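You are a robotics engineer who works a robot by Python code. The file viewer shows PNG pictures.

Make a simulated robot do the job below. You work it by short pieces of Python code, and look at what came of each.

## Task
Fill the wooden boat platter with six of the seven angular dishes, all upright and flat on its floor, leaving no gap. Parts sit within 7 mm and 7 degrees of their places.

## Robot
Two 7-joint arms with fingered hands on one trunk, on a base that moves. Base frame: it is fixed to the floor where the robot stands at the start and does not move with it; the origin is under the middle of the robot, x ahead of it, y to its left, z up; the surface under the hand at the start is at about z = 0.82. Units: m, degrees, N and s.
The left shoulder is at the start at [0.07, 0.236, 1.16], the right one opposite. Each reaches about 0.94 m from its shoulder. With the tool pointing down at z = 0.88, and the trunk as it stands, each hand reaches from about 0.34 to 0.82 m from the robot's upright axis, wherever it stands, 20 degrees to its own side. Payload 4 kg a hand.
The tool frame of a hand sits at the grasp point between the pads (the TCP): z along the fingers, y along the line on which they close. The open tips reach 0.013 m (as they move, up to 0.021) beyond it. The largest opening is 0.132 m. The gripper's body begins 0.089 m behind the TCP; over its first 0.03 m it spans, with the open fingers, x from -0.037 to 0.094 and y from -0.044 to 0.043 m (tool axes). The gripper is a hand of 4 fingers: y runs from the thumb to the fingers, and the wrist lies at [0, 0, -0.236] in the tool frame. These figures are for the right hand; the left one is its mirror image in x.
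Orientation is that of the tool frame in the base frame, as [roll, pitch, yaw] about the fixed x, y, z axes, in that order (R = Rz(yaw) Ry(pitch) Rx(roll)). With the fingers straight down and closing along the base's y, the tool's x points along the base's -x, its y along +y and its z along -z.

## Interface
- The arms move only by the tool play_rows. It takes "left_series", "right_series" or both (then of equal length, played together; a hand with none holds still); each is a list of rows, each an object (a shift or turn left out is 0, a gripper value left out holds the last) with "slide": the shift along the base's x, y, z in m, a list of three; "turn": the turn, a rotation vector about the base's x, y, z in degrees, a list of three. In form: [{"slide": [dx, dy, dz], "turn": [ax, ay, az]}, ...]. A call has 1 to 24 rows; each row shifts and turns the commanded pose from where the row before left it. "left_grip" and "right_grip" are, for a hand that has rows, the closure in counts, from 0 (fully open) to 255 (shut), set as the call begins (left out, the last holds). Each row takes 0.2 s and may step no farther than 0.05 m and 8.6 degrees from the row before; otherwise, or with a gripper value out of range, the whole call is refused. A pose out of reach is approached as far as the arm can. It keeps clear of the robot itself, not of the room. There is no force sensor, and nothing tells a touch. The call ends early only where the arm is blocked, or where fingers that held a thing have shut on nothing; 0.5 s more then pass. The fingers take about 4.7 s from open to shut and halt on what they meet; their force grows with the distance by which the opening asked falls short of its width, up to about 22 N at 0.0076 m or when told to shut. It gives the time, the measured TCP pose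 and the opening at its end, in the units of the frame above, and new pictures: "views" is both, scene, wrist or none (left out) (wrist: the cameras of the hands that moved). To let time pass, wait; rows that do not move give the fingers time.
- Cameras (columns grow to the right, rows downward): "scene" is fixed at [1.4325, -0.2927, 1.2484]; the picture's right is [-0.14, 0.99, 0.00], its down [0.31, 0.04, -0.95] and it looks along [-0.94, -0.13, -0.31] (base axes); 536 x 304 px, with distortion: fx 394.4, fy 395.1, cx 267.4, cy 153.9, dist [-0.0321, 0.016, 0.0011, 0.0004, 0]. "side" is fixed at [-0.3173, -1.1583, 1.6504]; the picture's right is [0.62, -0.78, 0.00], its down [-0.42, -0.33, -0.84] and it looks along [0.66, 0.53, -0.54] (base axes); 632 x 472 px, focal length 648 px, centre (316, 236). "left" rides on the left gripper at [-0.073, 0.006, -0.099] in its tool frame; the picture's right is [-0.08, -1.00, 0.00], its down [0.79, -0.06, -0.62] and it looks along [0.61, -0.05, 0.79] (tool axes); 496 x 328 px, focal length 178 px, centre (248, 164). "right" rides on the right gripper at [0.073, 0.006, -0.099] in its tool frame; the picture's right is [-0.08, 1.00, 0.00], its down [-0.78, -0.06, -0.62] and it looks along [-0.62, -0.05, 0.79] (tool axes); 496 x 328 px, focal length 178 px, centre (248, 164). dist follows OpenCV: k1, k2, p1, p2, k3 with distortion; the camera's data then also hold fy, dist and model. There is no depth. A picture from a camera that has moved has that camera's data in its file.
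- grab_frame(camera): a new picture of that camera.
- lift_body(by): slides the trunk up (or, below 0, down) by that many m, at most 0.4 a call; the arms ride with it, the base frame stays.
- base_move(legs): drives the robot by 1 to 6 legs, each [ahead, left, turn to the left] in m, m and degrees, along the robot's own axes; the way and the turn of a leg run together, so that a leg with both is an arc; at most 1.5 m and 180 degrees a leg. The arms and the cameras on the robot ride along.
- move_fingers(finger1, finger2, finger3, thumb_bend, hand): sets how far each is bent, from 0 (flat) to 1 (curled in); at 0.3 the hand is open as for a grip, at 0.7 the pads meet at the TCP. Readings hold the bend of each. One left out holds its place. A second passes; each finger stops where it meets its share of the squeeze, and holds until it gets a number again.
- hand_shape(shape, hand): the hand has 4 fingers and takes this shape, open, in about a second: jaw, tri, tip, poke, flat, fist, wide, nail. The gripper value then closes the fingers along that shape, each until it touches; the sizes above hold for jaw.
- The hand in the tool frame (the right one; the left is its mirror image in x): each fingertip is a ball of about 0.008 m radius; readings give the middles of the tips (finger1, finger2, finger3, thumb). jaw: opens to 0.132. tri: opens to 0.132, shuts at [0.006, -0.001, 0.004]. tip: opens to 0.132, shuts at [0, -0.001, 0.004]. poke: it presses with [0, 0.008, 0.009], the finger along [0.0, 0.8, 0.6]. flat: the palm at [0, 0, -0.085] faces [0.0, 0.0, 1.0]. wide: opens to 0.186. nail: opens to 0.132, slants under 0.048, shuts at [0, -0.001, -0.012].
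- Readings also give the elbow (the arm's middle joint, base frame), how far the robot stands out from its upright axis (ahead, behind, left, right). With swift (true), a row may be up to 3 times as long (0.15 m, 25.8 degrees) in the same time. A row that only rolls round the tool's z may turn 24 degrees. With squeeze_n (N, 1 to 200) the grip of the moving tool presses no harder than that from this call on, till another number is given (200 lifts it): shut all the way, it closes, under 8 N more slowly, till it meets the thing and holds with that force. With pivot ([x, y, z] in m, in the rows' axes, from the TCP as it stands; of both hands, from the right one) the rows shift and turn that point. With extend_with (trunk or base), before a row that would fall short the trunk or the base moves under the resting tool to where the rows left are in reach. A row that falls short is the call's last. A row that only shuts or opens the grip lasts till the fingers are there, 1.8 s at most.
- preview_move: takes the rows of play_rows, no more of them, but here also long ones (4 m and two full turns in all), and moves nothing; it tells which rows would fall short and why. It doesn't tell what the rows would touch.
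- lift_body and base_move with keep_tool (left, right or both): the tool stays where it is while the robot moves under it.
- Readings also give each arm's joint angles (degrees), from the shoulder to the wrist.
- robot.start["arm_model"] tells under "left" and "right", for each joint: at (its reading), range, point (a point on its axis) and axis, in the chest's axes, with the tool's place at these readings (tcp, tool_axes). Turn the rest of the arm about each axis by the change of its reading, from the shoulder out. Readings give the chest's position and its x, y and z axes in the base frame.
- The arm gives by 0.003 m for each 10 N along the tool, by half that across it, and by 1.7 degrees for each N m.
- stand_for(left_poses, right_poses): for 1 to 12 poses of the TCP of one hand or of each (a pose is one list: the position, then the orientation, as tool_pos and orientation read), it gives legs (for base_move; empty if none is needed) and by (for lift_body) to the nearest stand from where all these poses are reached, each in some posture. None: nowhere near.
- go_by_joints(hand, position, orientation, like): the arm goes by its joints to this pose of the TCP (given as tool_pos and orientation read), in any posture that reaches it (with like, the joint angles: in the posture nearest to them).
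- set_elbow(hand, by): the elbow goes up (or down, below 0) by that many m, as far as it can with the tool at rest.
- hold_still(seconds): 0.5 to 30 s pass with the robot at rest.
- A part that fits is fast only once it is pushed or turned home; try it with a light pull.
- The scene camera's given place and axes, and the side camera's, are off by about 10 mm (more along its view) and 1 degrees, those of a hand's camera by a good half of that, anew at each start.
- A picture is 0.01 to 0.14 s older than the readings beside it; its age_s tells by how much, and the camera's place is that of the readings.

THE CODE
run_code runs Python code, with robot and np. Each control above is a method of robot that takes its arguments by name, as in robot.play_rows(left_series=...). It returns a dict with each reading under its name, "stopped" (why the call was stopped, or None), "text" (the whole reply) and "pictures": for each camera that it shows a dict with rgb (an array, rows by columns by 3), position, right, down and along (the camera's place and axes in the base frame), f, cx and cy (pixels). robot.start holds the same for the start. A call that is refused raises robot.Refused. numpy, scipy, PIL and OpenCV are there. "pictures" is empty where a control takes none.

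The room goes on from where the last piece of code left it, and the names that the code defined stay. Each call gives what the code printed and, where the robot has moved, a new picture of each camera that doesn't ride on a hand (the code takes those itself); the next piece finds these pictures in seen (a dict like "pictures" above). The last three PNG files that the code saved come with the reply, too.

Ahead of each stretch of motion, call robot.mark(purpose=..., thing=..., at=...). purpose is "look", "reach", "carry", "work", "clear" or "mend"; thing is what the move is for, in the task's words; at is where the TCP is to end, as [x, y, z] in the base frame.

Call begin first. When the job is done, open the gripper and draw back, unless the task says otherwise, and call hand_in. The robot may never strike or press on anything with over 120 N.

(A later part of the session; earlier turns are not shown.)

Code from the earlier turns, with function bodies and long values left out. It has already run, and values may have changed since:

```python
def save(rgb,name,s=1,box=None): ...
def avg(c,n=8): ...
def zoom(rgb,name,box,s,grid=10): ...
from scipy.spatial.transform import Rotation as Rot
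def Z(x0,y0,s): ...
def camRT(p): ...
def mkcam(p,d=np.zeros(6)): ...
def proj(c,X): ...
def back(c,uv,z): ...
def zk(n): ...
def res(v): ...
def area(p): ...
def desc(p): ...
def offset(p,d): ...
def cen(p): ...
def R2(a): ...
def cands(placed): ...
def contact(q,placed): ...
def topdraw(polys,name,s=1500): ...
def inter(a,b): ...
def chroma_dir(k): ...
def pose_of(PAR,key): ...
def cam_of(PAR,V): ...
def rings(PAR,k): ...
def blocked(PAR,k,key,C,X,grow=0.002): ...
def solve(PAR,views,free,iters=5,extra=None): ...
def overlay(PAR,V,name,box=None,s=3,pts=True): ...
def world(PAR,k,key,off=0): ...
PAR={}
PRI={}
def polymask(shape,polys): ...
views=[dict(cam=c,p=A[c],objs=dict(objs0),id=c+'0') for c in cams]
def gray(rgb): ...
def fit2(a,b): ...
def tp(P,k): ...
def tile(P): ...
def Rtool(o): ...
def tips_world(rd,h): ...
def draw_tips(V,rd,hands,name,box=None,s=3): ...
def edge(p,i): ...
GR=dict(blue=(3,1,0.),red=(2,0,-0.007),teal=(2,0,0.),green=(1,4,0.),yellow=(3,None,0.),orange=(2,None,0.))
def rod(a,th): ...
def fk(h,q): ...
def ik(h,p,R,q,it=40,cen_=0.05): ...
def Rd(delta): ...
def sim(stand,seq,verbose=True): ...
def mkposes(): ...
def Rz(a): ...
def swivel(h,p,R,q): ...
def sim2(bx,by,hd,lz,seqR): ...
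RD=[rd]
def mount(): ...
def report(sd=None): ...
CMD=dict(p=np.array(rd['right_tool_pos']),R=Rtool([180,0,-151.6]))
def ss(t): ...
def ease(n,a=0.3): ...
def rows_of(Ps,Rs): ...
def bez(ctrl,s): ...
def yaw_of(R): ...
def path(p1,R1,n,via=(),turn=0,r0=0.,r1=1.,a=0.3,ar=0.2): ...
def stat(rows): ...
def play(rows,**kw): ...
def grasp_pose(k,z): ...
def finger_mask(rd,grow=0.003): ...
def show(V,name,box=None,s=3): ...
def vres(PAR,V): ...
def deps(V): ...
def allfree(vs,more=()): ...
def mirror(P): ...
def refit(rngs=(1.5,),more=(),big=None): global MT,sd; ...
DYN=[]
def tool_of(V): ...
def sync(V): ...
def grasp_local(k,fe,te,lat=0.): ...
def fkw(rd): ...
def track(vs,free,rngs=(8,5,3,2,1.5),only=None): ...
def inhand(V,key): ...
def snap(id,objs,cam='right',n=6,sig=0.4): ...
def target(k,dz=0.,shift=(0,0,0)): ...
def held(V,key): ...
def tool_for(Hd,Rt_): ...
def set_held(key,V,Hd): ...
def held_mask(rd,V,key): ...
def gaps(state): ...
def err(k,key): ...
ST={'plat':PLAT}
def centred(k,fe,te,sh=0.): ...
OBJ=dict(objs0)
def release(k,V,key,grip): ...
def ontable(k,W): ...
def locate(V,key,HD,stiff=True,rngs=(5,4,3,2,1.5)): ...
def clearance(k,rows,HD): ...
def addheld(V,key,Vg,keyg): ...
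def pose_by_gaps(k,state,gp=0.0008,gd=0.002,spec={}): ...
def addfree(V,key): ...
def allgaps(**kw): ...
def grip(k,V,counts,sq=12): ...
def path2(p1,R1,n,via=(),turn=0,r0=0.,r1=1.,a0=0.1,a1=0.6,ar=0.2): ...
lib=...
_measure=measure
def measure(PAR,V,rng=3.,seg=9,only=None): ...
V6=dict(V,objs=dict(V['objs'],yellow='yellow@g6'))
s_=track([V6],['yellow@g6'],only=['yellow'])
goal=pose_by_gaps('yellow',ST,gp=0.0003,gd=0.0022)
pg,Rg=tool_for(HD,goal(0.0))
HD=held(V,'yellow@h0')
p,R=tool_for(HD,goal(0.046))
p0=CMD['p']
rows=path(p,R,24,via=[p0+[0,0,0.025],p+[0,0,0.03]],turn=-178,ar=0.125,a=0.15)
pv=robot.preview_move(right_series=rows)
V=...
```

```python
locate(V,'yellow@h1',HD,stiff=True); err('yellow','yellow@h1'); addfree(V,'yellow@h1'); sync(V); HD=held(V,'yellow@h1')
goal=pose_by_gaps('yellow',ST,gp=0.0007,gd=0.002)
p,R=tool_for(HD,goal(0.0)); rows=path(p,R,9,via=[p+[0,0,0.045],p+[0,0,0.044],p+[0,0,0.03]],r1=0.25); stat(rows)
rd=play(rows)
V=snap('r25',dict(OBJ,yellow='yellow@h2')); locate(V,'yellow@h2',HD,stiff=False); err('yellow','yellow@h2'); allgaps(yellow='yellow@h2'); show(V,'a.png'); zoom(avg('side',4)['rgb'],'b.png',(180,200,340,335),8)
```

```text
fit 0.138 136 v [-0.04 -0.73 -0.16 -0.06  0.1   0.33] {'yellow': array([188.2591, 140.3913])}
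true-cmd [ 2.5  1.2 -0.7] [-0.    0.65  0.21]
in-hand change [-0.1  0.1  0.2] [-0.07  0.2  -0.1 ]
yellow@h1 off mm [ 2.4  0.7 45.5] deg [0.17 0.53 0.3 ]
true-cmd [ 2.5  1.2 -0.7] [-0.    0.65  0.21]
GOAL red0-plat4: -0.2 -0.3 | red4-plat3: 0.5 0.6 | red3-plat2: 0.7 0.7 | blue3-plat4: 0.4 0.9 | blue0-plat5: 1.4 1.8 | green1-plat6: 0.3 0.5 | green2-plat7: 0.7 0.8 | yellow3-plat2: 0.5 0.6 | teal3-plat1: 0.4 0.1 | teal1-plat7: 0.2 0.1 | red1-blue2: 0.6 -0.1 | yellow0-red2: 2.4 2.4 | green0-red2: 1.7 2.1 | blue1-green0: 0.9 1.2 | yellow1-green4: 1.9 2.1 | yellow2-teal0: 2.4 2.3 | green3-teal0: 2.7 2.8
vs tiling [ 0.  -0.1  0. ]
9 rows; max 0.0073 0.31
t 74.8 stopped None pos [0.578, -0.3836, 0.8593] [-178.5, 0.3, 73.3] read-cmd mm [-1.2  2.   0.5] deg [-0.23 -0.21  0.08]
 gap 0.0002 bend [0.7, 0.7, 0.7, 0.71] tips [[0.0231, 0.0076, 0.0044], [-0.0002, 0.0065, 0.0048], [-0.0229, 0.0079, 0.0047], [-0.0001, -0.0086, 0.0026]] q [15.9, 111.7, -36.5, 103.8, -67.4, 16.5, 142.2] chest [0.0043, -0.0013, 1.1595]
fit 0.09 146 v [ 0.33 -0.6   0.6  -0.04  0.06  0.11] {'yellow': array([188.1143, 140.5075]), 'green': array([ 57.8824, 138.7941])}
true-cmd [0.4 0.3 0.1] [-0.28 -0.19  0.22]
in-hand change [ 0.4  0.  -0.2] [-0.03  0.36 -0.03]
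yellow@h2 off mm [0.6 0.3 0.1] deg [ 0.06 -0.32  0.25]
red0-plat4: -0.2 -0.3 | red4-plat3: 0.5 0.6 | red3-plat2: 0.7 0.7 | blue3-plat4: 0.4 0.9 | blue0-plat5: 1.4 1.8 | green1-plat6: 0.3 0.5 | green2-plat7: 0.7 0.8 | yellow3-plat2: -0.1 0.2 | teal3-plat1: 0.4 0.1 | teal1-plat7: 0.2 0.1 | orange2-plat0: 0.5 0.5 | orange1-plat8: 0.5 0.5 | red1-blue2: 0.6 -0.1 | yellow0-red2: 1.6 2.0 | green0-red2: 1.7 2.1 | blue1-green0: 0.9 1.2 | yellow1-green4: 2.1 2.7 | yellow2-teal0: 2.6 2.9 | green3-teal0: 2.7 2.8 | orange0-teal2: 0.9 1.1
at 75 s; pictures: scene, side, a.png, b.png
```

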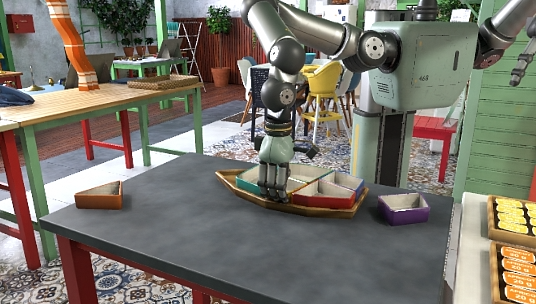

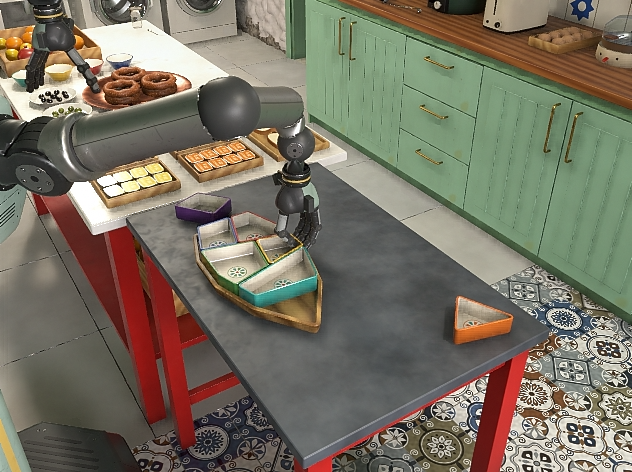

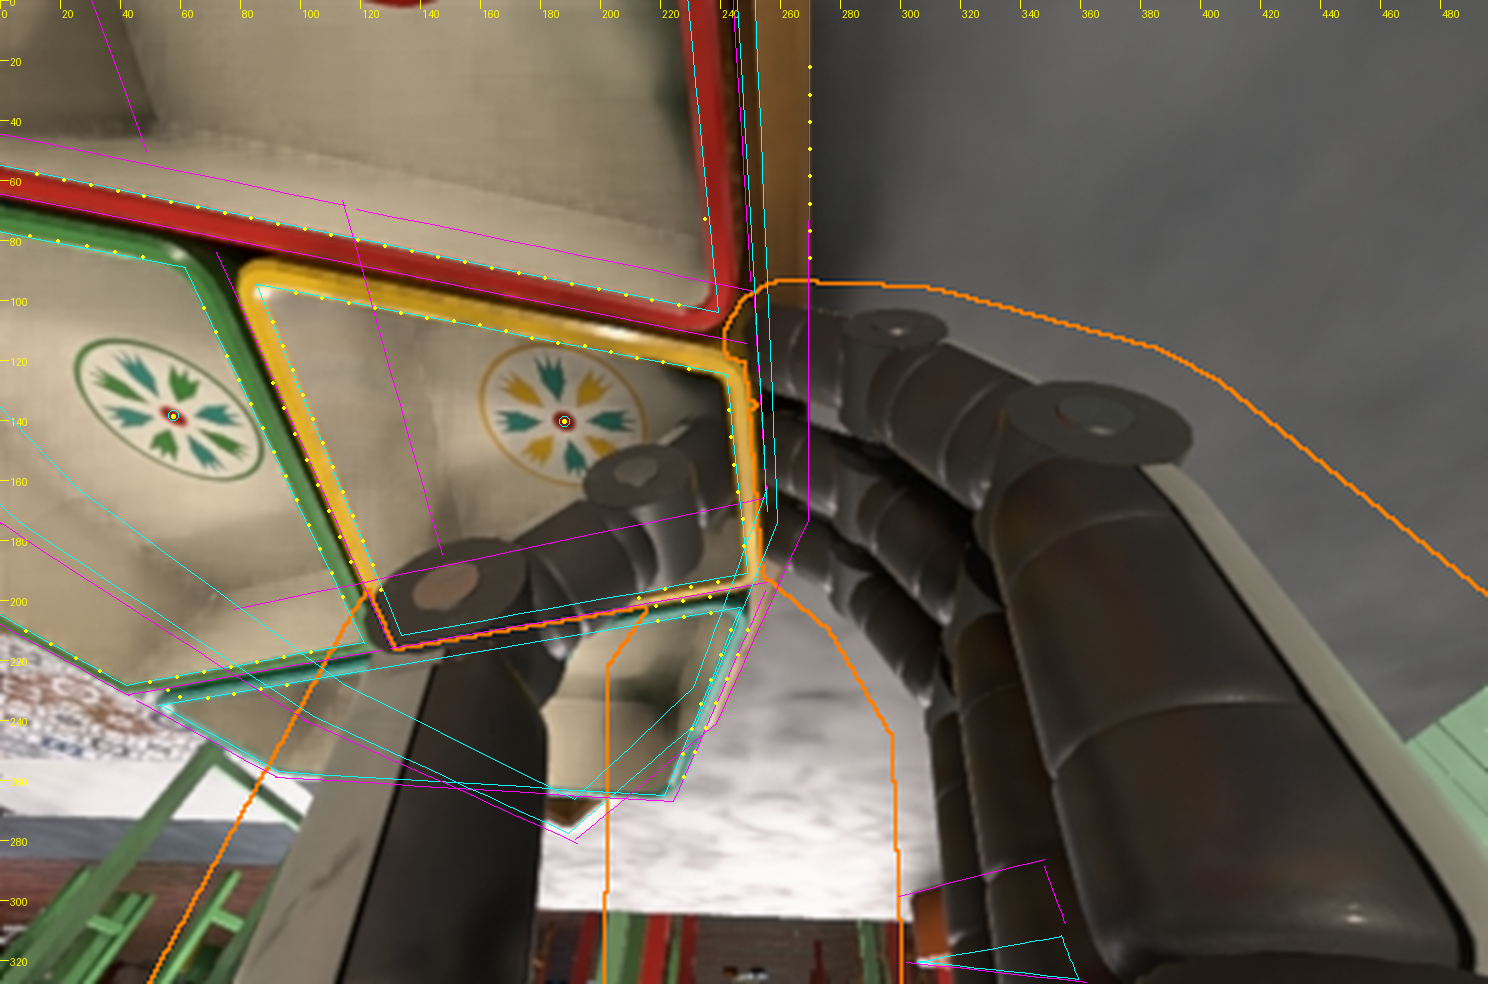

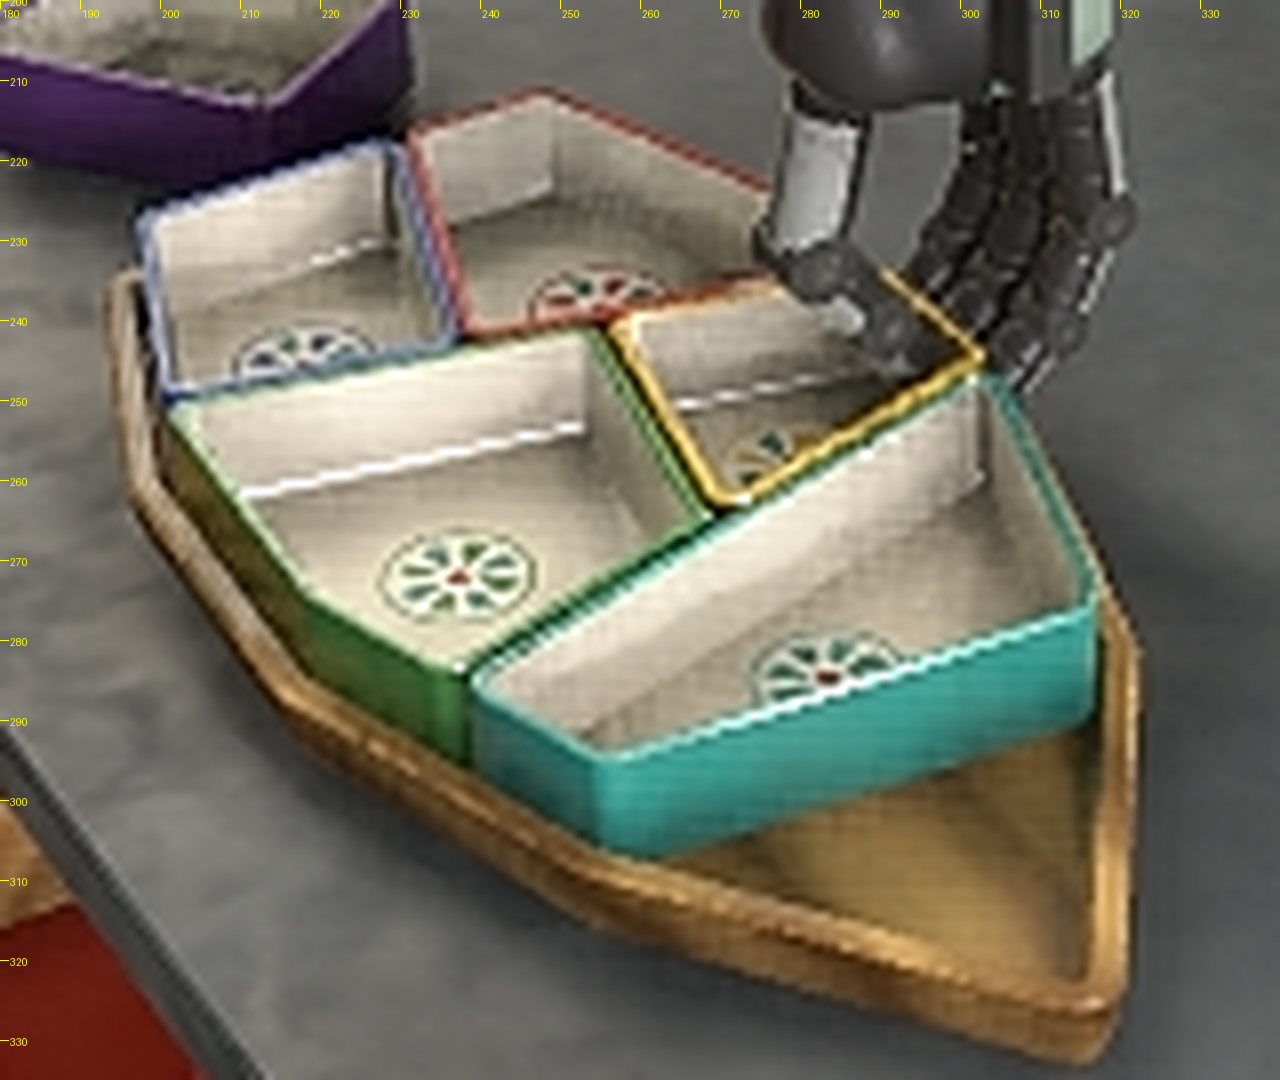

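```python
sync(V); W=release('yellow',V,'yellow@h2',212)
p0=CMD['p']; robot.mark(purpose='clear',thing='yellow angular dish',at=[float(x) for x in p0+[0,0,0.06]])
rd=play(path(p0+[0,0,0.06],Rtool([180,0,yaw_of(CMD['R'])+8]),5,r0=0.6))
V=snap('r26',OBJ); locate(V,None,None); views.append(V); sync(V); show(V,'a.png')
print(grasp_local('orange',1,None,0)); mkposes()
for st in ([-0.03,-0.22,28,0],[-0.02,-0.25,28,0],[-0.02,-0.28,28,0],[-0.01,-0.27,20,0]):
    print(st); sim2(*st,[('yellow',1,-100),('orange',0,-85),('orange',1,105)])
```

```text
true-cmd [0.4 0.3 0.1] [-0.28 -0.19  0.22]
t 76.2 stopped None pos [0.5777, -0.3836, 0.8593] [-178.5, 0.4, 73.3] read-cmd mm [-1.9  1.7  0.4] deg [-0.05  0.01 -0.14]
 gap 0.0224 bend [0.64, 0.63, 0.63, 0.63] tips [[0.0234, 0.0188, 0.0054], [-0.0007, 0.0195, 0.0045], [-0.0235, 0.018, 0.0053], [0.0003, -0.02, 0.0025]] q [15.8, 111.6, -36.4, 103.6, -67.5, 16.6, 142.1] chest [0.0041, -0.0012, 1.1595]
track 0.084 142
yellow@P off mm [ 0.1 -0.3  0. ] deg [0.   0.   0.22]
red0-plat4: -0.2 -0.3 | red4-plat3: 0.5 0.6 | red3-plat2: 0.7 0.7 | blue3-plat4: 0.4 0.9 | blue0-plat5: 1.4 1.8 | green1-plat6: 0.3 0.5 | green2-plat7: 0.7 0.8 | yellow3-plat2: 0.3 0.6 | teal3-plat1: 0.4 0.1 | teal1-plat7: 0.2 0.1 | red1-blue2: 0.6 -0.1 | yellow0-red2: 2.4 2.8 | green0-red2: 1.7 2.1 | blue1-green0: 0.9 1.2 | yellow1-green4: 2.0 2.4 | yellow2-teal0: 1.9 2.2 | green3-teal0: 2.7 2.8
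true-cmd [-0.2 -0.1 -0. ] [0.16 0.1  0.01]
t 78.3 stopped None pos [0.5772, -0.3853, 0.9197] [179.7, -0.2, 81.3] read-cmd mm [-2.1  0.1  0.9] deg [ 0.15 -0.33 -0.16]
 gap 0.0226 bend [0.63, 0.63, 0.63, 0.63] tips [[0.0234, 0.0188, 0.0054], [-0.0007, 0.0195, 0.0045], [-0.0235, 0.018, 0.0053], [0.0003, -0.02, 0.0025]] q [18.5, 118.6, -34.6, 106.2, -68.7, 22.1, 134.6] chest [0.004, -0.0012, 1.1593]
fit 0.167 156 v [-0.22  0.33  0.24 -0.05 -0.24  0.03] {'yellow': array([203.32  , 104.3352]), 'green': array([95.7996, 89.3865])}
true-cmd [-1.2 -0.7  0.3] [ 0.25 -0.31  0.05]
true-cmd [-1.2 -0.7  0.3] [ 0.25 -0.31  0.05]
(array([ 0.0367, -0.0048]), np.float64(4.7058055323246935), 0.004, (np.float64(-0.007902635584373045), np.float64(0.032592818265357704)))
[-0.03, -0.22, 28, 0]
yellow 1 -100 [-44. 118.  31. 108. -68.  14. 166.] err 0.0 0.0 elbow [ 0.4  -0.59  1.27] q7,elbowz [(181, np.float64(1.39)), (162, np.float64(1.21))]
orange 0 -85 [-43. 114. -20.  48. -42.  53. 102.] err 0.0 0.0 elbow [ 0.39 -0.63  1.24] q7,elbowz [(186, np.float64(1.21)), (76, np.float64(1.19))]
orange 1 105 [ 24. 124. -46. 141. -56.   7. -44.] err 0.0 0.0 elbow [ 0.23 -0.68  1.33] q7,elbowz [(-46, np.float64(1.21)), (-41, np.float64(1.43))]
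[-0.02, -0.25, 28, 0]
yellow 1 -100 [-53. 117.  44. 109. -73.  11. 170.] err 0.0 0.0 elbow [ 0.43 -0.61  1.25] q7,elbowz [(184, np.float64(1.38)), (168, np.float64(1.21))]
orange 0 -85 [-31. 113. -22.  58. -49.  45. 100.] err 0.0 0.0 elbow [ 0.38 -0.67  1.26] q7,elbowz [(186, np.float64(1.23)), (70, np.float64(1.19))]
orange 1 105 [ 43. 112. -50. 144. -74.   5. -37.] err 0.009 0.021 elbow [ 0.25 -0.74  1.25] q7,elbowz []
[-0.02, -0.28, 28, 0]
yellow 1 -100 [-64. 119.  57. 107. -78.   9. 172.] err 0.0 0.0 elbow [ 0.44 -0.63  1.23] q7,elbowz [(187, np.float64(1.38)), (171, np.float64(1.23))]
orange 0 -85 [-26. 114. -21.  64. -52.  40. 102.] err 0.0 0.0 elbow [ 0.37 -0.7   1.26] q7,elbowz [(78, np.float64(1.19)), (184, np.float64(1.25))]
orange 1 105 [ 39. 105. -42. 144. -79.   4. -29.] err 0.021 0.032 elbow [ 0.29 -0.77  1.23] q7,elbowz []
[-0.01, -0.27, 20, 0]
yellow 1 -100 [-65. 131.  57. 104. -73.  13. 172.] err 0.0 0.0 elbow [ 0.43 -0.62  1.25] q7,elbowz [(183, np.float64(1.35)), (172, np.float64(1.25))]
orange 0 -85 [-45. 120.  -3.  62. -50.  42. 105.] err 0.0 0.0 elbow [ 0.37 -0.7   1.26] q7,elbowz [(182, np.float64(1.25)), (81, np.float64(1.2))]
orange 1 105 [-10. 107.   4. 144. -73.   5. -28.] err 0.001 0.013 elbow [ 0.29 -0.76  1.26] q7,elbowz [(-27, np.float64(1.37)), (-28, np.float64(1.2))]
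at 78 s; pictures: scene, side, a.png
```

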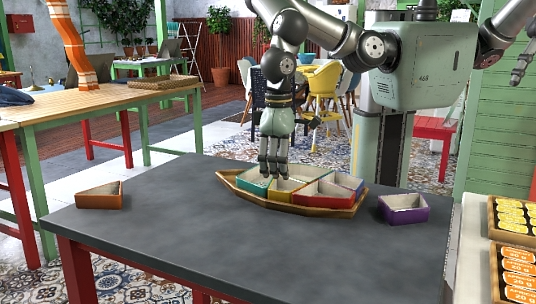

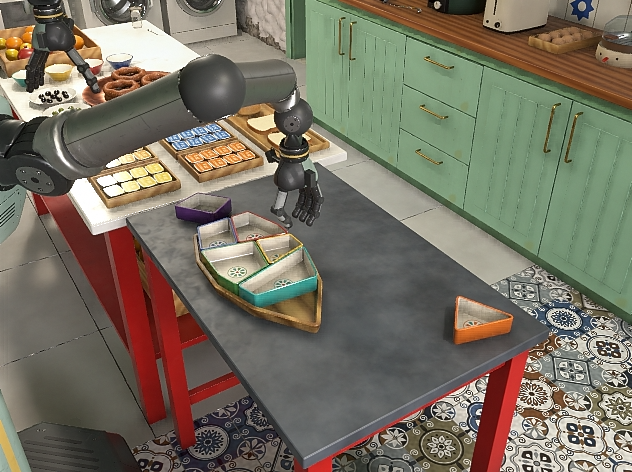

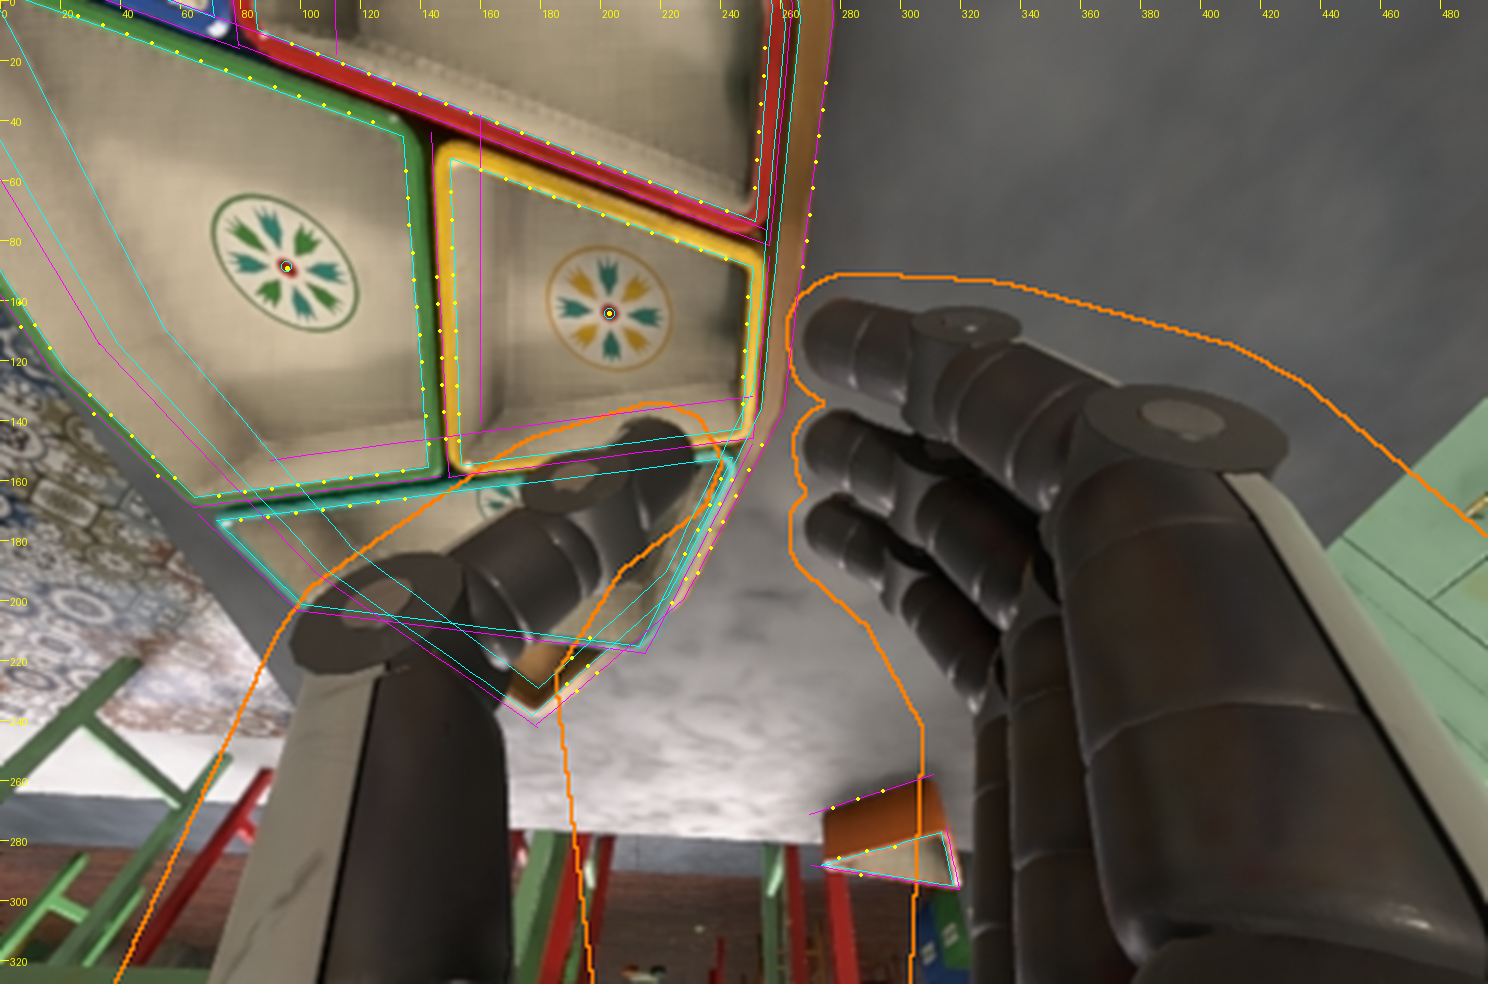

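```python
GR['orange']=(1,None,0.007)
p,R,w=grasp_pose('orange',0.90)
d=R2(np.radians(-28.2))@np.array([-0.031,-0.217])
robot.mark(purpose='reach',thing='orange angular dish',at=[float(p[0]),float(p[1]),0.85])
rd=robot.base_move(legs=[[float(d[0]),float(d[1]),0]]); RD.append(rd); print(rd['stopped'],rd['robot x, y, heading'],rd['right_tool_pos'],rd['right_orientation'],rd['left_tool_pos'])
CMD['p']=np.array(rd['right_tool_pos']); CMD['R']=Rtool(rd['right_orientation'])
V=snap('r27',OBJ); locate(V,None,None,rngs=(8,6,4,3,2,1.5)); sync(V); show(V,'a.png')
rows=path(p,R,10,via=[p+[0,0,0.025]],a=0.35); stat(rows)
Rg=Rz(190.3)@R; c=grasp_local('orange',*GR['orange'])[0]; Rt_,tt_=target('orange'); pg=tt_+Rt_@np.r_[c,0.031]
pv=robot.preview_move(right_series=rows+[dict(slide=[0,0,-0.05]),dict(slide=[0,0,0.07])]+[dict(slide=[float(x) for x in (pg+[0,0,0.05]-p-[0,0,0.02])/5],turn=[0,0,38.1]) for i in range(5)]+[dict(slide=[0,0,-0.052])]); print(pv['text'])
```

```text
None [-0.0304, -0.2201, 28.8] [0.5478, -0.6003, 0.9191] [179.7, 0.1, 81.4] [0.4125, -0.0198, 1.1202]
fit 0.125 76 v [-1.44  1.07  0.43  0.02  0.15 -0.01] {}
true-cmd [-0.7 -1.5  0.9] [ 0.13  0.06 -0.15]
true-cmd [-0.7 -1.5  0.9] [ 0.13  0.06 -0.15]
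10 rows; max 0.0346 1.68
every row is in reach
right fingertips at the last pose, as now bent (base frame): [[0.385, -0.545, 0.854], [0.379, -0.523, 0.854], [0.373, -0.5, 0.854], [0.417, -0.512, 0.856]]
at 81 s; pictures: scene, side, a.png
```

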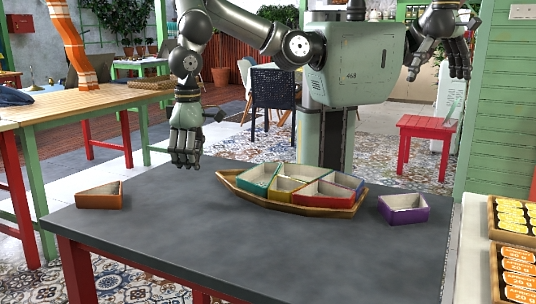

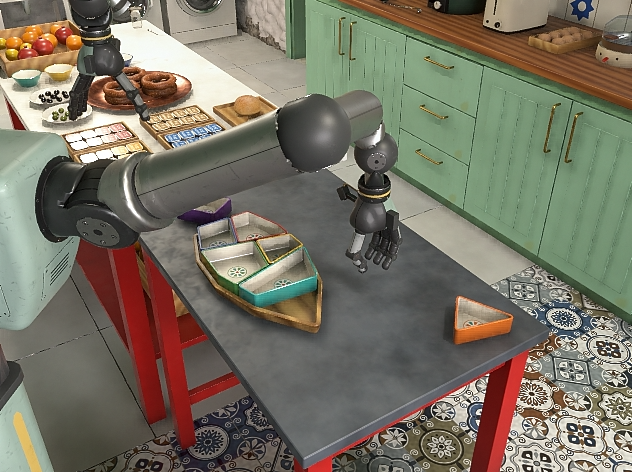

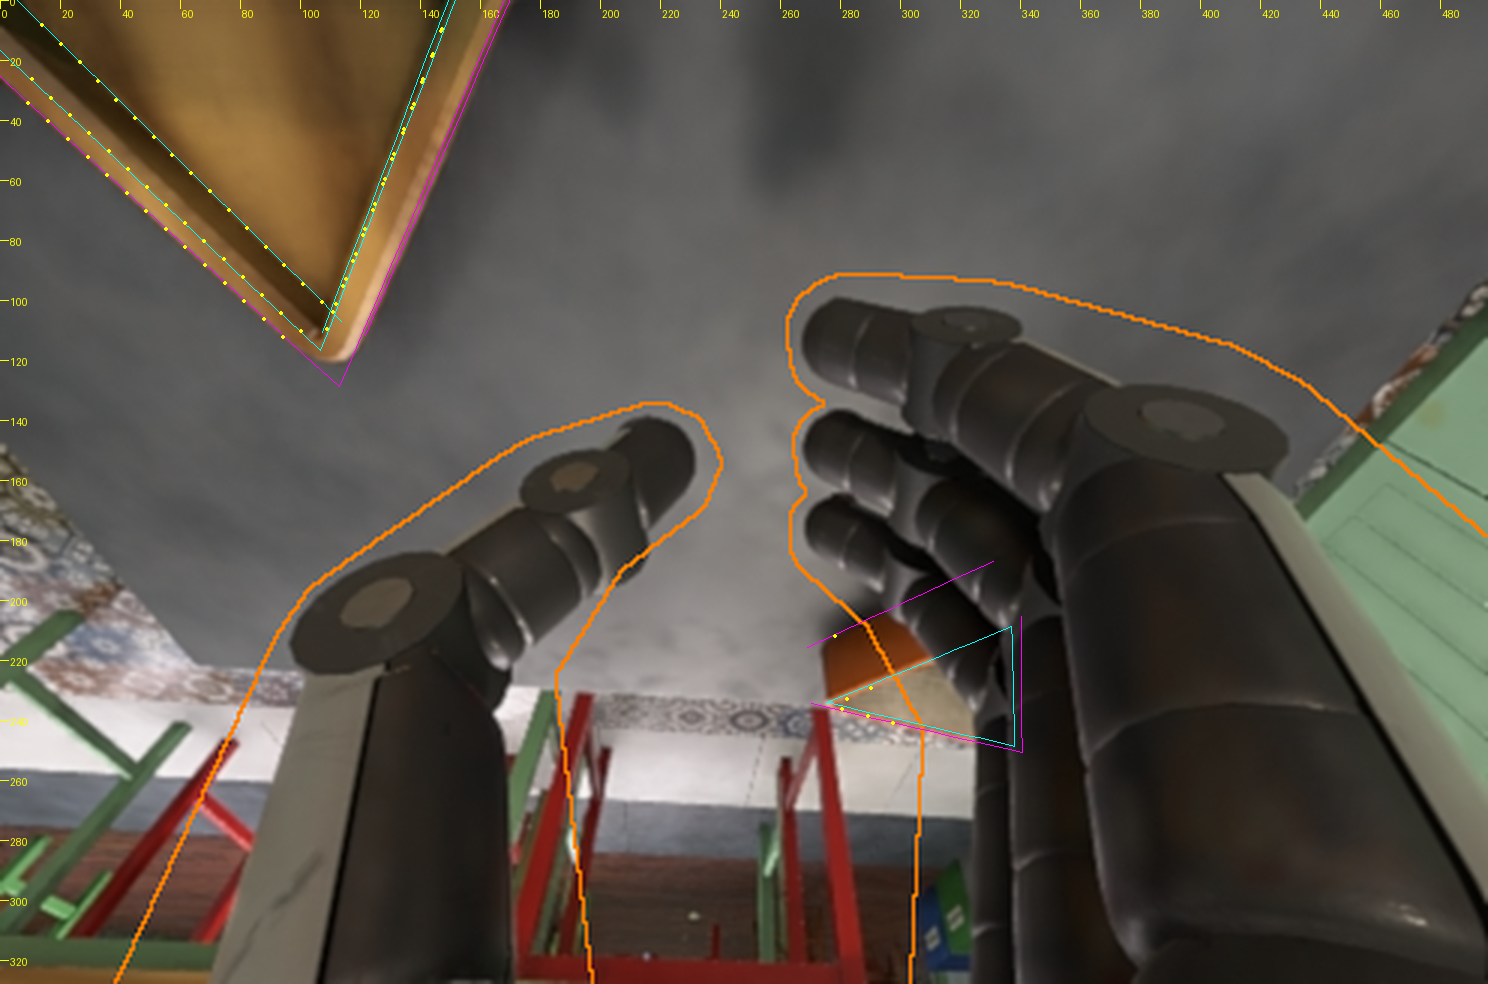

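```python
views.append(V)
rd=play(rows)
V=snap('r28',OBJ); locate(V,None,None,rngs=(8,6,4,3,2,1.5)); views.append(V); refit((4,2,1.5),big=[V]); report(); allgaps(); print(desc(PAR['sh_orange'].reshape(-1,2))); show(V,'a.png')
```

```text
t 82.9 stopped None pos [0.6373, -0.8054, 0.8995] [-179.9, -0.2, 94.5] read-cmd mm [-0.7 -0.9 -0.5] deg [ 0.19  0.12 -0.21]
 gap 0.0226 bend [0.63, 0.63, 0.63, 0.63] tips [[0.0234, 0.0188, 0.0054], [-0.0007, 0.0195, 0.0045], [-0.0235, 0.018, 0.0053], [0.0003, -0.02, 0.0025]] q [-31.7, 115.1, -23.1, 48.4, -54.9, 52.5, 92.4] chest [-0.0263, -0.2187, 1.1591]
fit 0.08 37 v [-1.77  0.4  -2.46 -0.01  0.27 -0.14] {}
true-cmd [ 0.1  0.2 -0.1] [ 0.28  0.08 -0.39]
0.08350951770098586 5644
{'H': 37.65, 'fz': 5.65, 'hw': 0.58, 'pH': 24.59, 'pc': 2.06, 'pf': 10.45, 'ph': 5.87, 'pib': -2.7, 'pt': 7.93, 'ptb': 2.13, 'rb': 5.24, 'ro': 0.91, 't': 3.97, 'tb': 3.66, 'zt': 819.09, 'gd': 9.76, 'gp': 7.12}
cam_right [-0.0008  0.0036  0.0135] [-0.5355  0.2955  0.5189]
rel_yellow [ 0.9 -0.1  0.6] [-0.06  0.12  0.02] 145 0.19
r26 [0.2 0.2 0.3] [ 0.04 -0.18 -0.03] 155 0.28
r27 [-1.1  1.1  0.4] [ 0.02  0.11 -0.01] 76 0.31
r28 [-1.6  0.2 -1.5] [-0.02  0.15  0.01] 38 0.22
red0-plat4: -0.1 -0.2 | red4-plat3: 0.8 0.8 | red3-plat2: 1.3 1.2 | blue3-plat4: 0.4 0.9 | blue0-plat5: 1.3 1.6 | green1-plat6: 0.2 0.6 | green2-plat7: 0.7 1.0 | yellow3-plat2: 0.3 0.9 | teal3-plat1: 0.2 -0.0 | teal1-plat7: 0.4 0.4 | orange2-plat0: 0.4 0.5 | orange1-plat8: 0.4 0.5 | red1-blue2: 0.6 -0.1 | yellow0-red2: 2.4 2.7 | green0-red2: 1.3 2.0 | blue1-green0: 0.8 0.9 | yellow1-green4: 2.1 1.9 | yellow2-teal0: 2.0 1.6 | green3-teal0: 2.6 2.8 | orange0-teal2: 1.8 1.5
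area 50.1 L [117.8 110.3  97.4] ang [60.8 50.4 68.8]
at 83 s; pictures: scene, side, a.png
```

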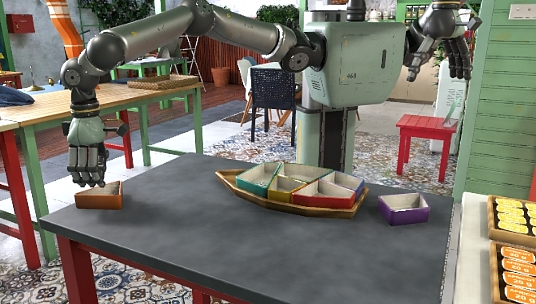

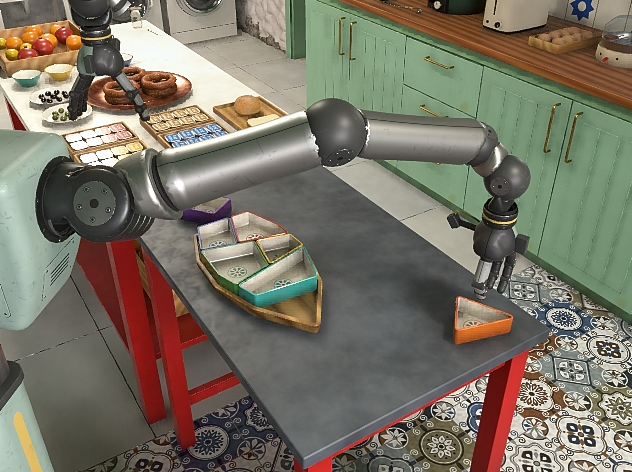

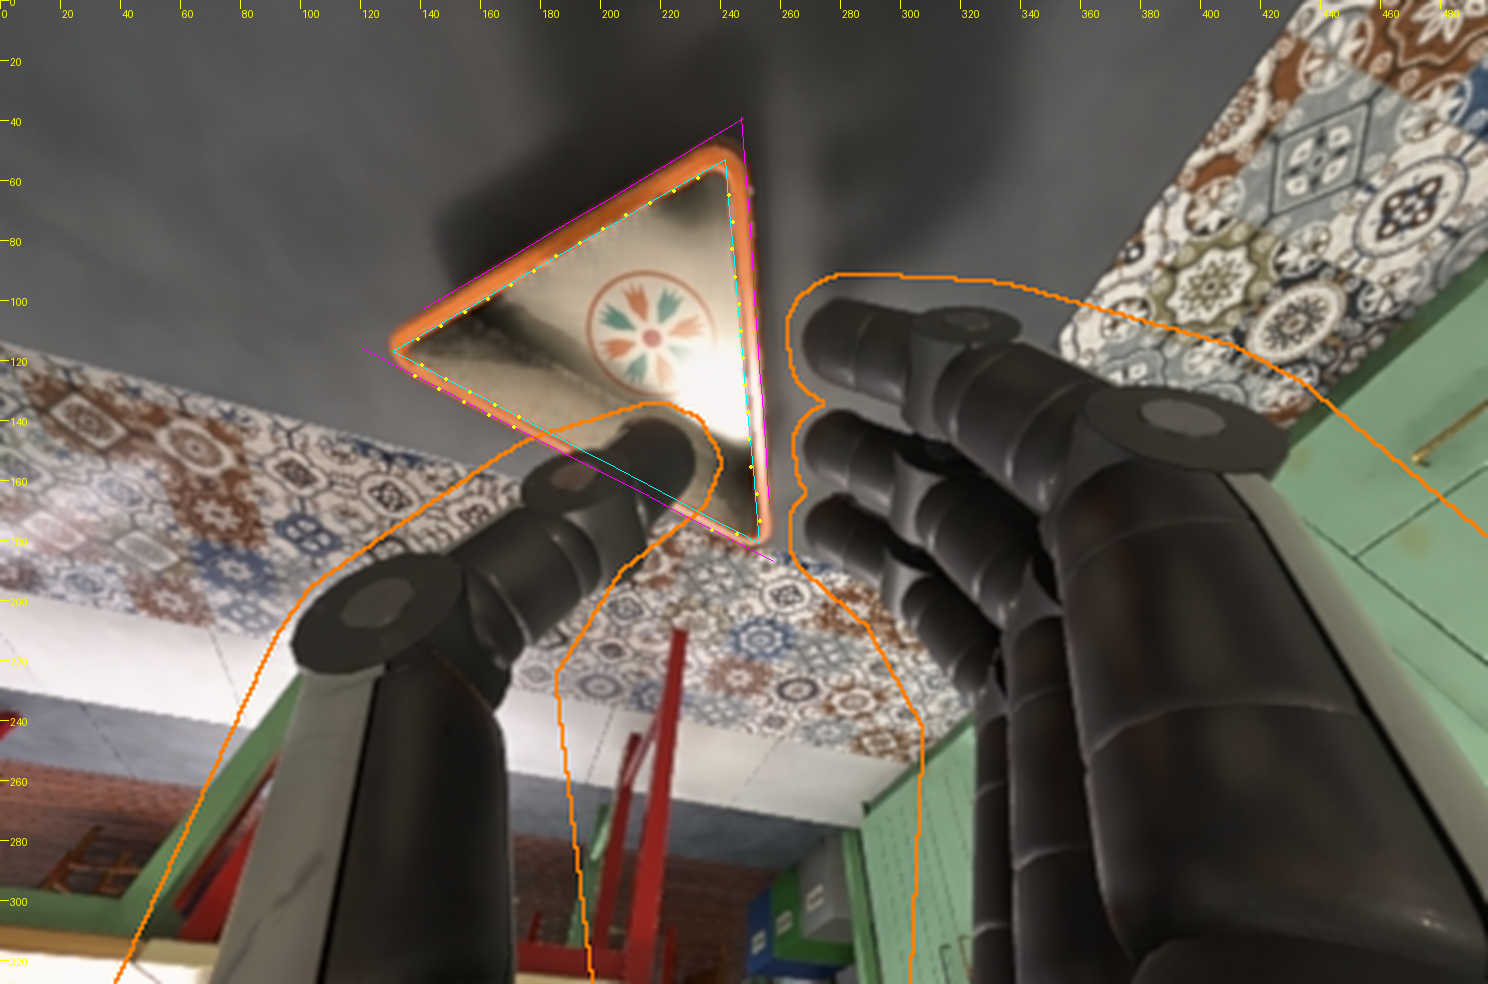

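```python
PAR['fl_orange']=back(cam_of(PAR,V),(652/3,339/3),PAR['zt'][0]+PAR['fz'][0])[0,:2]-PAR['orange@0'][:2]; PRI['fl_orange']=(PAR['fl_orange'].copy(),0.001); print(PAR['fl_orange'])
sync(V); top=PAR['zt'][0]+PAR['H'][0]
p,R,w=grasp_pose('orange',top-0.007); print(p,w)
rows=path(p,R,5,via=[p+[0,0,0.04]],r1=0.6); stat(rows)
rd=play(rows,right_grip=220)
V=snap('r29',OBJ); locate(V,None,None); views.append(V); e_=CMD['R'].T@(tool_of(V)[0]-p); print('in tool',e_); sync(V)
if abs(e_).max()<0.0025:
    V=grip('orange',V,255,sq=200)
show(V,'a.png')
```

```text
[ 0.0048 -0.0002]
true-cmd [ 0.3 -0.2 -1. ] [ 0.3   0.08 -0.21]
[ 0.6382 -0.8045  0.8497] 0.004
5 rows; max 0.0134 0.25
t 84.7 stopped None pos [0.6384, -0.8053, 0.8493] [179.7, 0.2, 95.5] read-cmd mm [ 0.2 -0.8 -0.4] deg [-0.17 -0.32  0.4 ]
 gap 0.0186 bend [0.64, 0.65, 0.65, 0.64] tips [[0.0231, 0.0172, 0.0051], [0.0, 0.0177, 0.0052], [-0.0237, 0.0167, 0.0054], [-0.0005, -0.0172, 0.0035]] q [-36.4, 111.4, -18.8, 49.4, -50.4, 47.9, 94.7] chest [-0.0262, -0.2186, 1.1591]
fit 0.09 52 v [-1.18  0.16  0.71  0.01  0.1  -0.04] {}
true-cmd [ 0.  -0.6 -0.6] [-0.24 -0.24  0.35]
in tool [-0.0006 -0.      0.0006]
true-cmd [ 0.  -0.6 -0.6] [-0.24 -0.24  0.35]
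t 86.3 stopped None pos [0.6383, -0.8055, 0.8489] [179.7, 0.2, 95.5] read-cmd mm [ 0.1 -0.4 -0.2] deg [ 0.07 -0.08  0.05]
 gap 0.0007 bend [0.7, 0.7, 0.7, 0.71] tips [[0.0232, 0.0083, 0.0049], [-0.0003, 0.008, 0.005], [-0.0225, 0.0072, 0.0052], [-0.0005, -0.0077, 0.0032]] q [-36.3, 111.3, -18.8, 49.4, -50.4, 47.8, 94.7] chest [-0.0261, -0.2188, 1.159]
track 0.097 56
moved [ 0.5  0.7 -0.6] [ 0.0024 -0.0369 -0.0082] {}
at 86 s; pictures: scene, side, a.png
```

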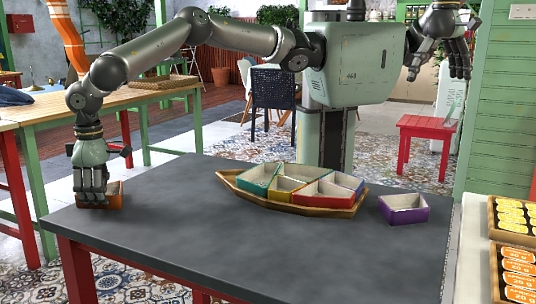

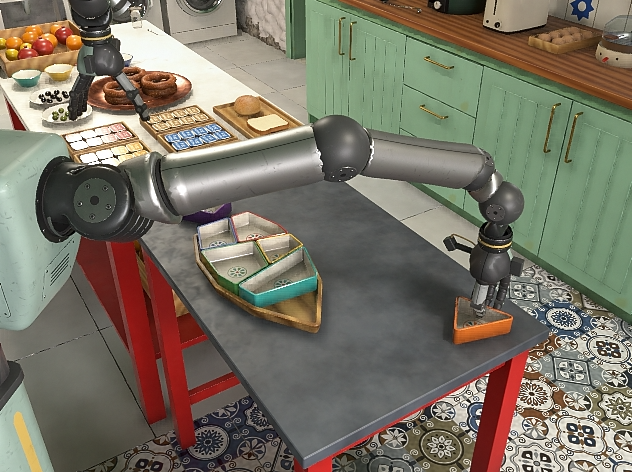

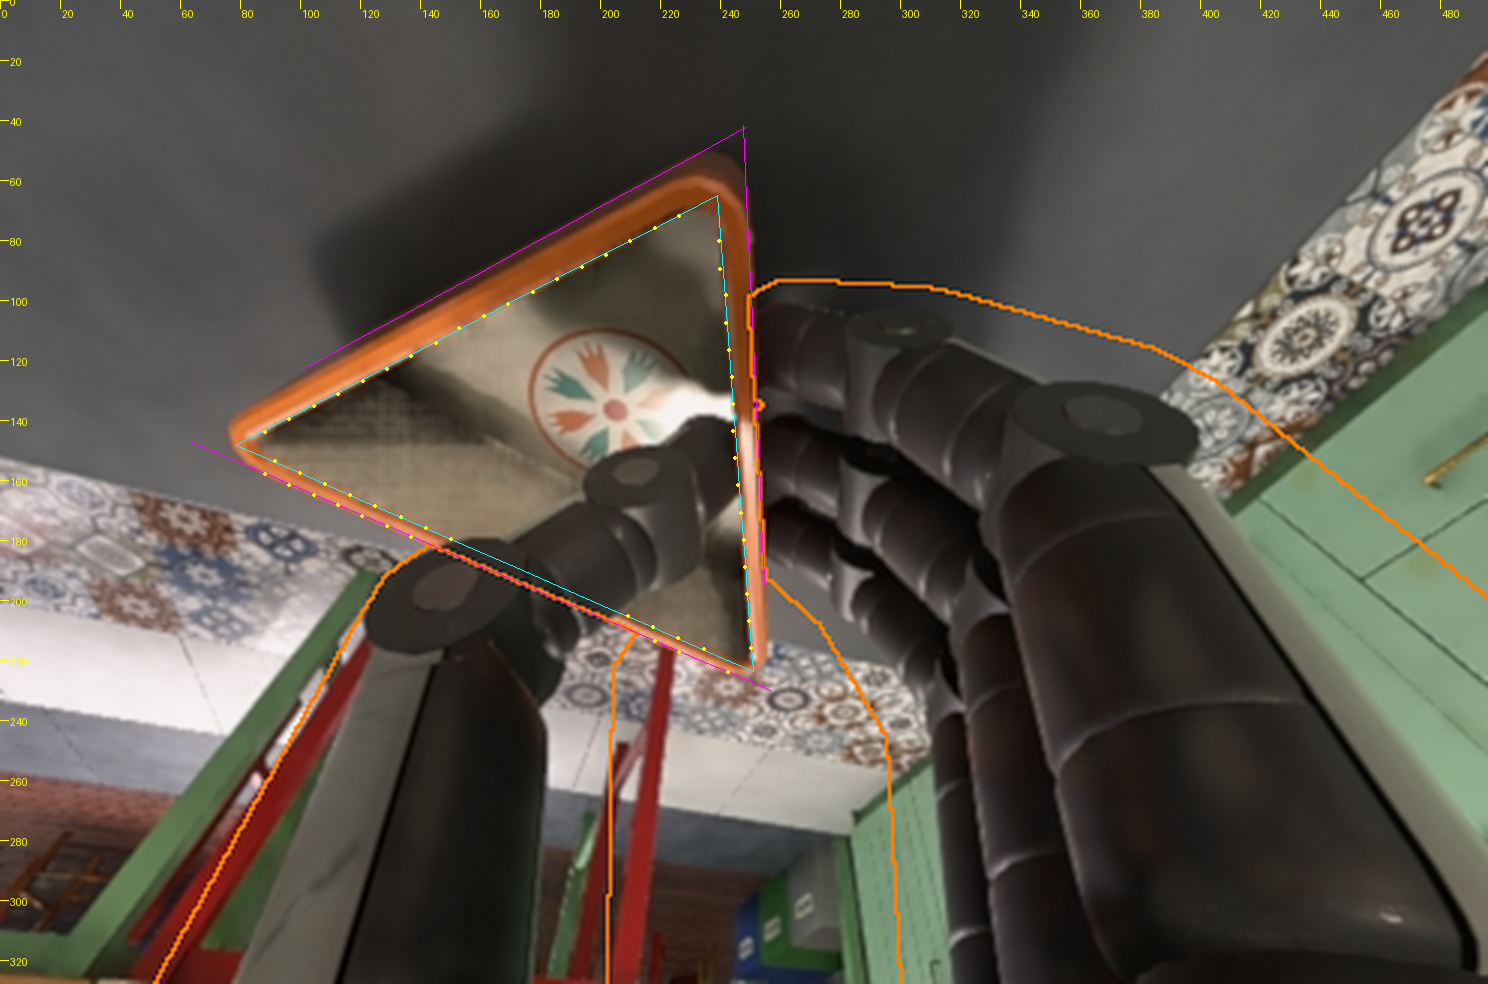

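```python
def measure(PAR,V,rng=3.,seg=9,only=None):
    n=_measure(PAR,V,rng,seg,only)
    if rng>2.5: V['meas']={k:m for k,m in V['meas'].items() if k[1]!='ot' or k[0]=='plat'}
    if V['cam']=='right':
        c=cam_of(PAR,V); R,t=pose_of(PAR,V['objs']['orange']); X=R@np.r_[PAR['fl_orange'],PAR['fz']]+t
        if np.linalg.norm(X-c['t'])<0.2:
            u=proj(c,X)[0]; img=V['p']['rgb']; yy,xx=np.mgrid[:328,:496]+0.5; g=img[:,:,1]; ok=True
            for it in range(5):
                r=np.hypot(xx-u[0],yy-u[1]); m=r<7; 
                if m.sum()<100: ok=False; break
                lo,hi=g[r<4].min(),np.percentile(g[m],75); w=np.clip(((lo+hi)/2-g)/(0.3*(hi-lo)+1e-6)+0.5,0,1)*m; u=np.array([(xx*w).sum(),(yy*w).sum()])/w.sum()
            if ok:
                px=img[int(u[1]),int(u[0])]
                if px[0]>px[1]+25: V['fl']['orange']=u
    return n
views.append(V); DYN.append('orange@g'); refit((1.5,)); report(); print([W['fl'] for W in views[-3:]],vres(PAR,V)[-2:]); Vg=V; sync(V); HD=held(V,'orange@g')
goal=pose_by_gaps('orange',ST,gp=0.0003,gd=0.0018)
pg,Rg=tool_for(HD,goal(0.0)); print(pg,yaw_of(Rg)-yaw_of(CMD['R']))
p0=CMD['p']; rows=path(p0+[-0.015,0.018,0.05],Rz(14)@CMD['R'],6,via=[p0+[0,0,0.035]],r0=0.33,ar=0.3); stat(rows)
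robot.mark(purpose='carry',thing='orange angular dish',at=[float(x) for x in pg])
rd=play(rows)
V=snap('r30',dict(OBJ,orange='orange@h0')); locate(V,'orange@h0',HD,stiff=False,rngs=(6,4,3,2,1.5)); H2=held(V,'orange@h0')
if np.linalg.norm(Rot.from_matrix(H2[0]@HD[0].T).as_rotvec(degrees=True))<4:
    HD=H2; p,R=tool_for(HD,goal(0.046)); p0=CMD['p']
    rows=path(p,R,24,via=[p0+[-0.04,0.05,0.04],p+[0,0,0.04],p+[0,0,0.02]],turn=177,ar=0.13,a=0.2); stat(rows)
    pv=robot.preview_move(right_series=rows); print(pv['text'])
    if pv['text'].startswith('every row') and clearance('orange',rows,HD)>5:
        rd=play(rows)
        V=snap('r31',dict(OBJ,orange='orange@h1')); locate(V,'orange@h1',HD,rngs=(8,6,4,3,2,1.5)); err('orange','orange@h1'); gaps(dict(ST,orange='orange@h1'))
show(V,'a.png')
```

```text
0.08345803313178671 5751
{'H': 37.61, 'fz': 5.6, 'hw': 0.6, 'pH': 24.53, 'pc': 2.06, 'pf': 10.44, 'ph': 6.06, 'pib': -2.76, 'pt': 7.93, 'ptb': 2.16, 'rb': 5.14, 'ro': 0.92, 't': 3.97, 'tb': 3.65, 'zt': 819.12, 'gd': 9.67, 'gp': 7.16}
cam_right [-0.0009  0.0036  0.0135] [-0.5342  0.2876  0.5303]
r27 [-1.   1.1  0.4] [ 0.02  0.11 -0.01] 76 0.32
r28 [-1.5  0.2 -1.9] [ 0.1  -0.   -0.07] 43 0.41
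r29 [-0.8  0.2  0.7] [0.01 0.12 0.02] 58 0.19
g_orange [-0.   0.   0.3] [-0.13  0.06  0.05] 62 0.24
[{'orange': array([215.7102, 111.1214])}, {'orange': array([205.8937, 136.5667])}, {'orange': array([204.8556, 136.768 ])}] [-0.1383 -0.8484]
true-cmd [ 1.   0.4 -0.4] [0.16 0.01 0.11]
GOAL red0-plat4: -0.1 -0.3 | red4-plat3: 0.7 0.8 | red3-plat2: 1.2 1.1 | blue3-plat4: 0.3 0.8 | blue0-plat5: 1.2 1.5 | green1-plat6: 0.1 0.5 | green2-plat7: 0.7 0.9 | yellow3-plat2: 0.3 0.9 | teal3-plat1: 0.2 -0.1 | teal1-plat7: 0.3 0.4 | orange2-plat0: 0.3 0.2 | orange1-plat8: 0.0 0.5 | red1-blue2: 0.6 -0.1 | yellow0-red2: 2.4 2.7 | green0-red2: 1.3 2.0 | blue1-green0: 0.8 0.9 | yellow1-green4: 2.1 1.9 | yellow2-teal0: 2.0 1.6 | green3-teal0: 2.6 2.8 | orange0-teal2: 1.9 1.6
vs tiling [-0.1 -0.3  0. ]
[ 0.3973 -0.5181  0.8592] -169.0992977044914
6 rows; max 0.0137 4.94
t 88.0 stopped None pos [0.6222, -0.7863, 0.9013] [179.8, 0.0, 109.4] read-cmd mm [-2.   0.4  2.5] deg [ 0.09  0.06 -0.16]
 gap 0.0006 bend [0.7, 0.7, 0.7, 0.71] tips [[0.0232, 0.0083, 0.0049], [-0.0003, 0.008, 0.005], [-0.0225, 0.0072, 0.0052], [-0.0005, -0.0077, 0.0032]] q [-17.3, 115.9, -30.2, 59.8, -56.3, 44.8, 80.2] chest [-0.026, -0.2188, 1.1591]
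fit 0.078 61 v [ 0. -0. -0. -0. -0. -0.] {'orange': array([189.3973, 141.9499])}
true-cmd [-0.   0.4  3.8] [-0.08 -0.06 -0.18]
in-hand change [-1.7 -0.9  1.7] [ 1.41 -2.57  0.32]
24 rows; max 0.0191 8.49
every row is in reach
right fingertips at the last pose, as now bent (base frame): [[0.395, -0.542, 0.906], [0.388, -0.52, 0.905], [0.382, -0.498, 0.904], [0.403, -0.516, 0.907]]
clearance [None, None, None, None, None, None, None, None, None, None, None, None, None, None, None, 34, 34, 33, 31, 28, 23, 16, 10, 8]
t 93.7 stopped None pos [0.3966, -0.519, 0.91] [178.5, -2.2, -73.3] read-cmd mm [-0.7 -0.3  2.2] deg [ 0.29 -0.07 -0.12]
 gap 0.0009 bend [0.7, 0.7, 0.7, 0.71] tips [[0.0227, 0.0072, 0.0032], [-0.0002, 0.0081, 0.004], [-0.0225, 0.0072, 0.0052], [-0.0005, -0.0077, 0.0032]] q [27.2, 132.0, -41.4, 143.5, -58.9, 15.5, -44.9] chest [-0.0278, -0.2174, 1.1605]
fit 0.157 120 v [ 0.73  0.57  0.65 -0.12  0.1   0.  ] {'orange': array([205.6391, 136.7554])}
true-cmd [-2.2 -0.5  2.3] [ 0.3  -0.18 -0.22]
in-hand change [-0.1  0.1  0.1] [ 0.06  0.19 -0.31]
orange@h1 off mm [-2.3 -0.7 48.3] deg [ 0.14 -0.27  0.12]
red0-plat4: -0.1 -0.3 | red4-plat3: 0.7 0.8 | red3-plat2: 1.2 1.1 | blue3-plat4: 0.3 0.8 | blue0-plat5: 1.2 1.5 | green1-plat6: 0.1 0.5 | green2-plat7: 0.7 0.9 | yellow3-plat2: 0.3 0.9 | teal3-plat1: 0.2 -0.1 | teal1-plat7: 0.3 0.4 | orange2-plat0: 1.2 1.3 | orange1-plat8: -2.3 -1.7 | red1-blue2: 0.6 -0.1 | yellow0-red2: 2.4 2.7 | green0-red2: 1.3 2.0 | blue1-green0: 0.8 0.9 | yellow1-green4: 2.1 1.9 | yellow2-teal0: 2.0 1.6 | green3-teal0: 2.6 2.8 | orange0-teal2: 3.1 3.0
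at 94 s; pictures: scene, side, a.png
```

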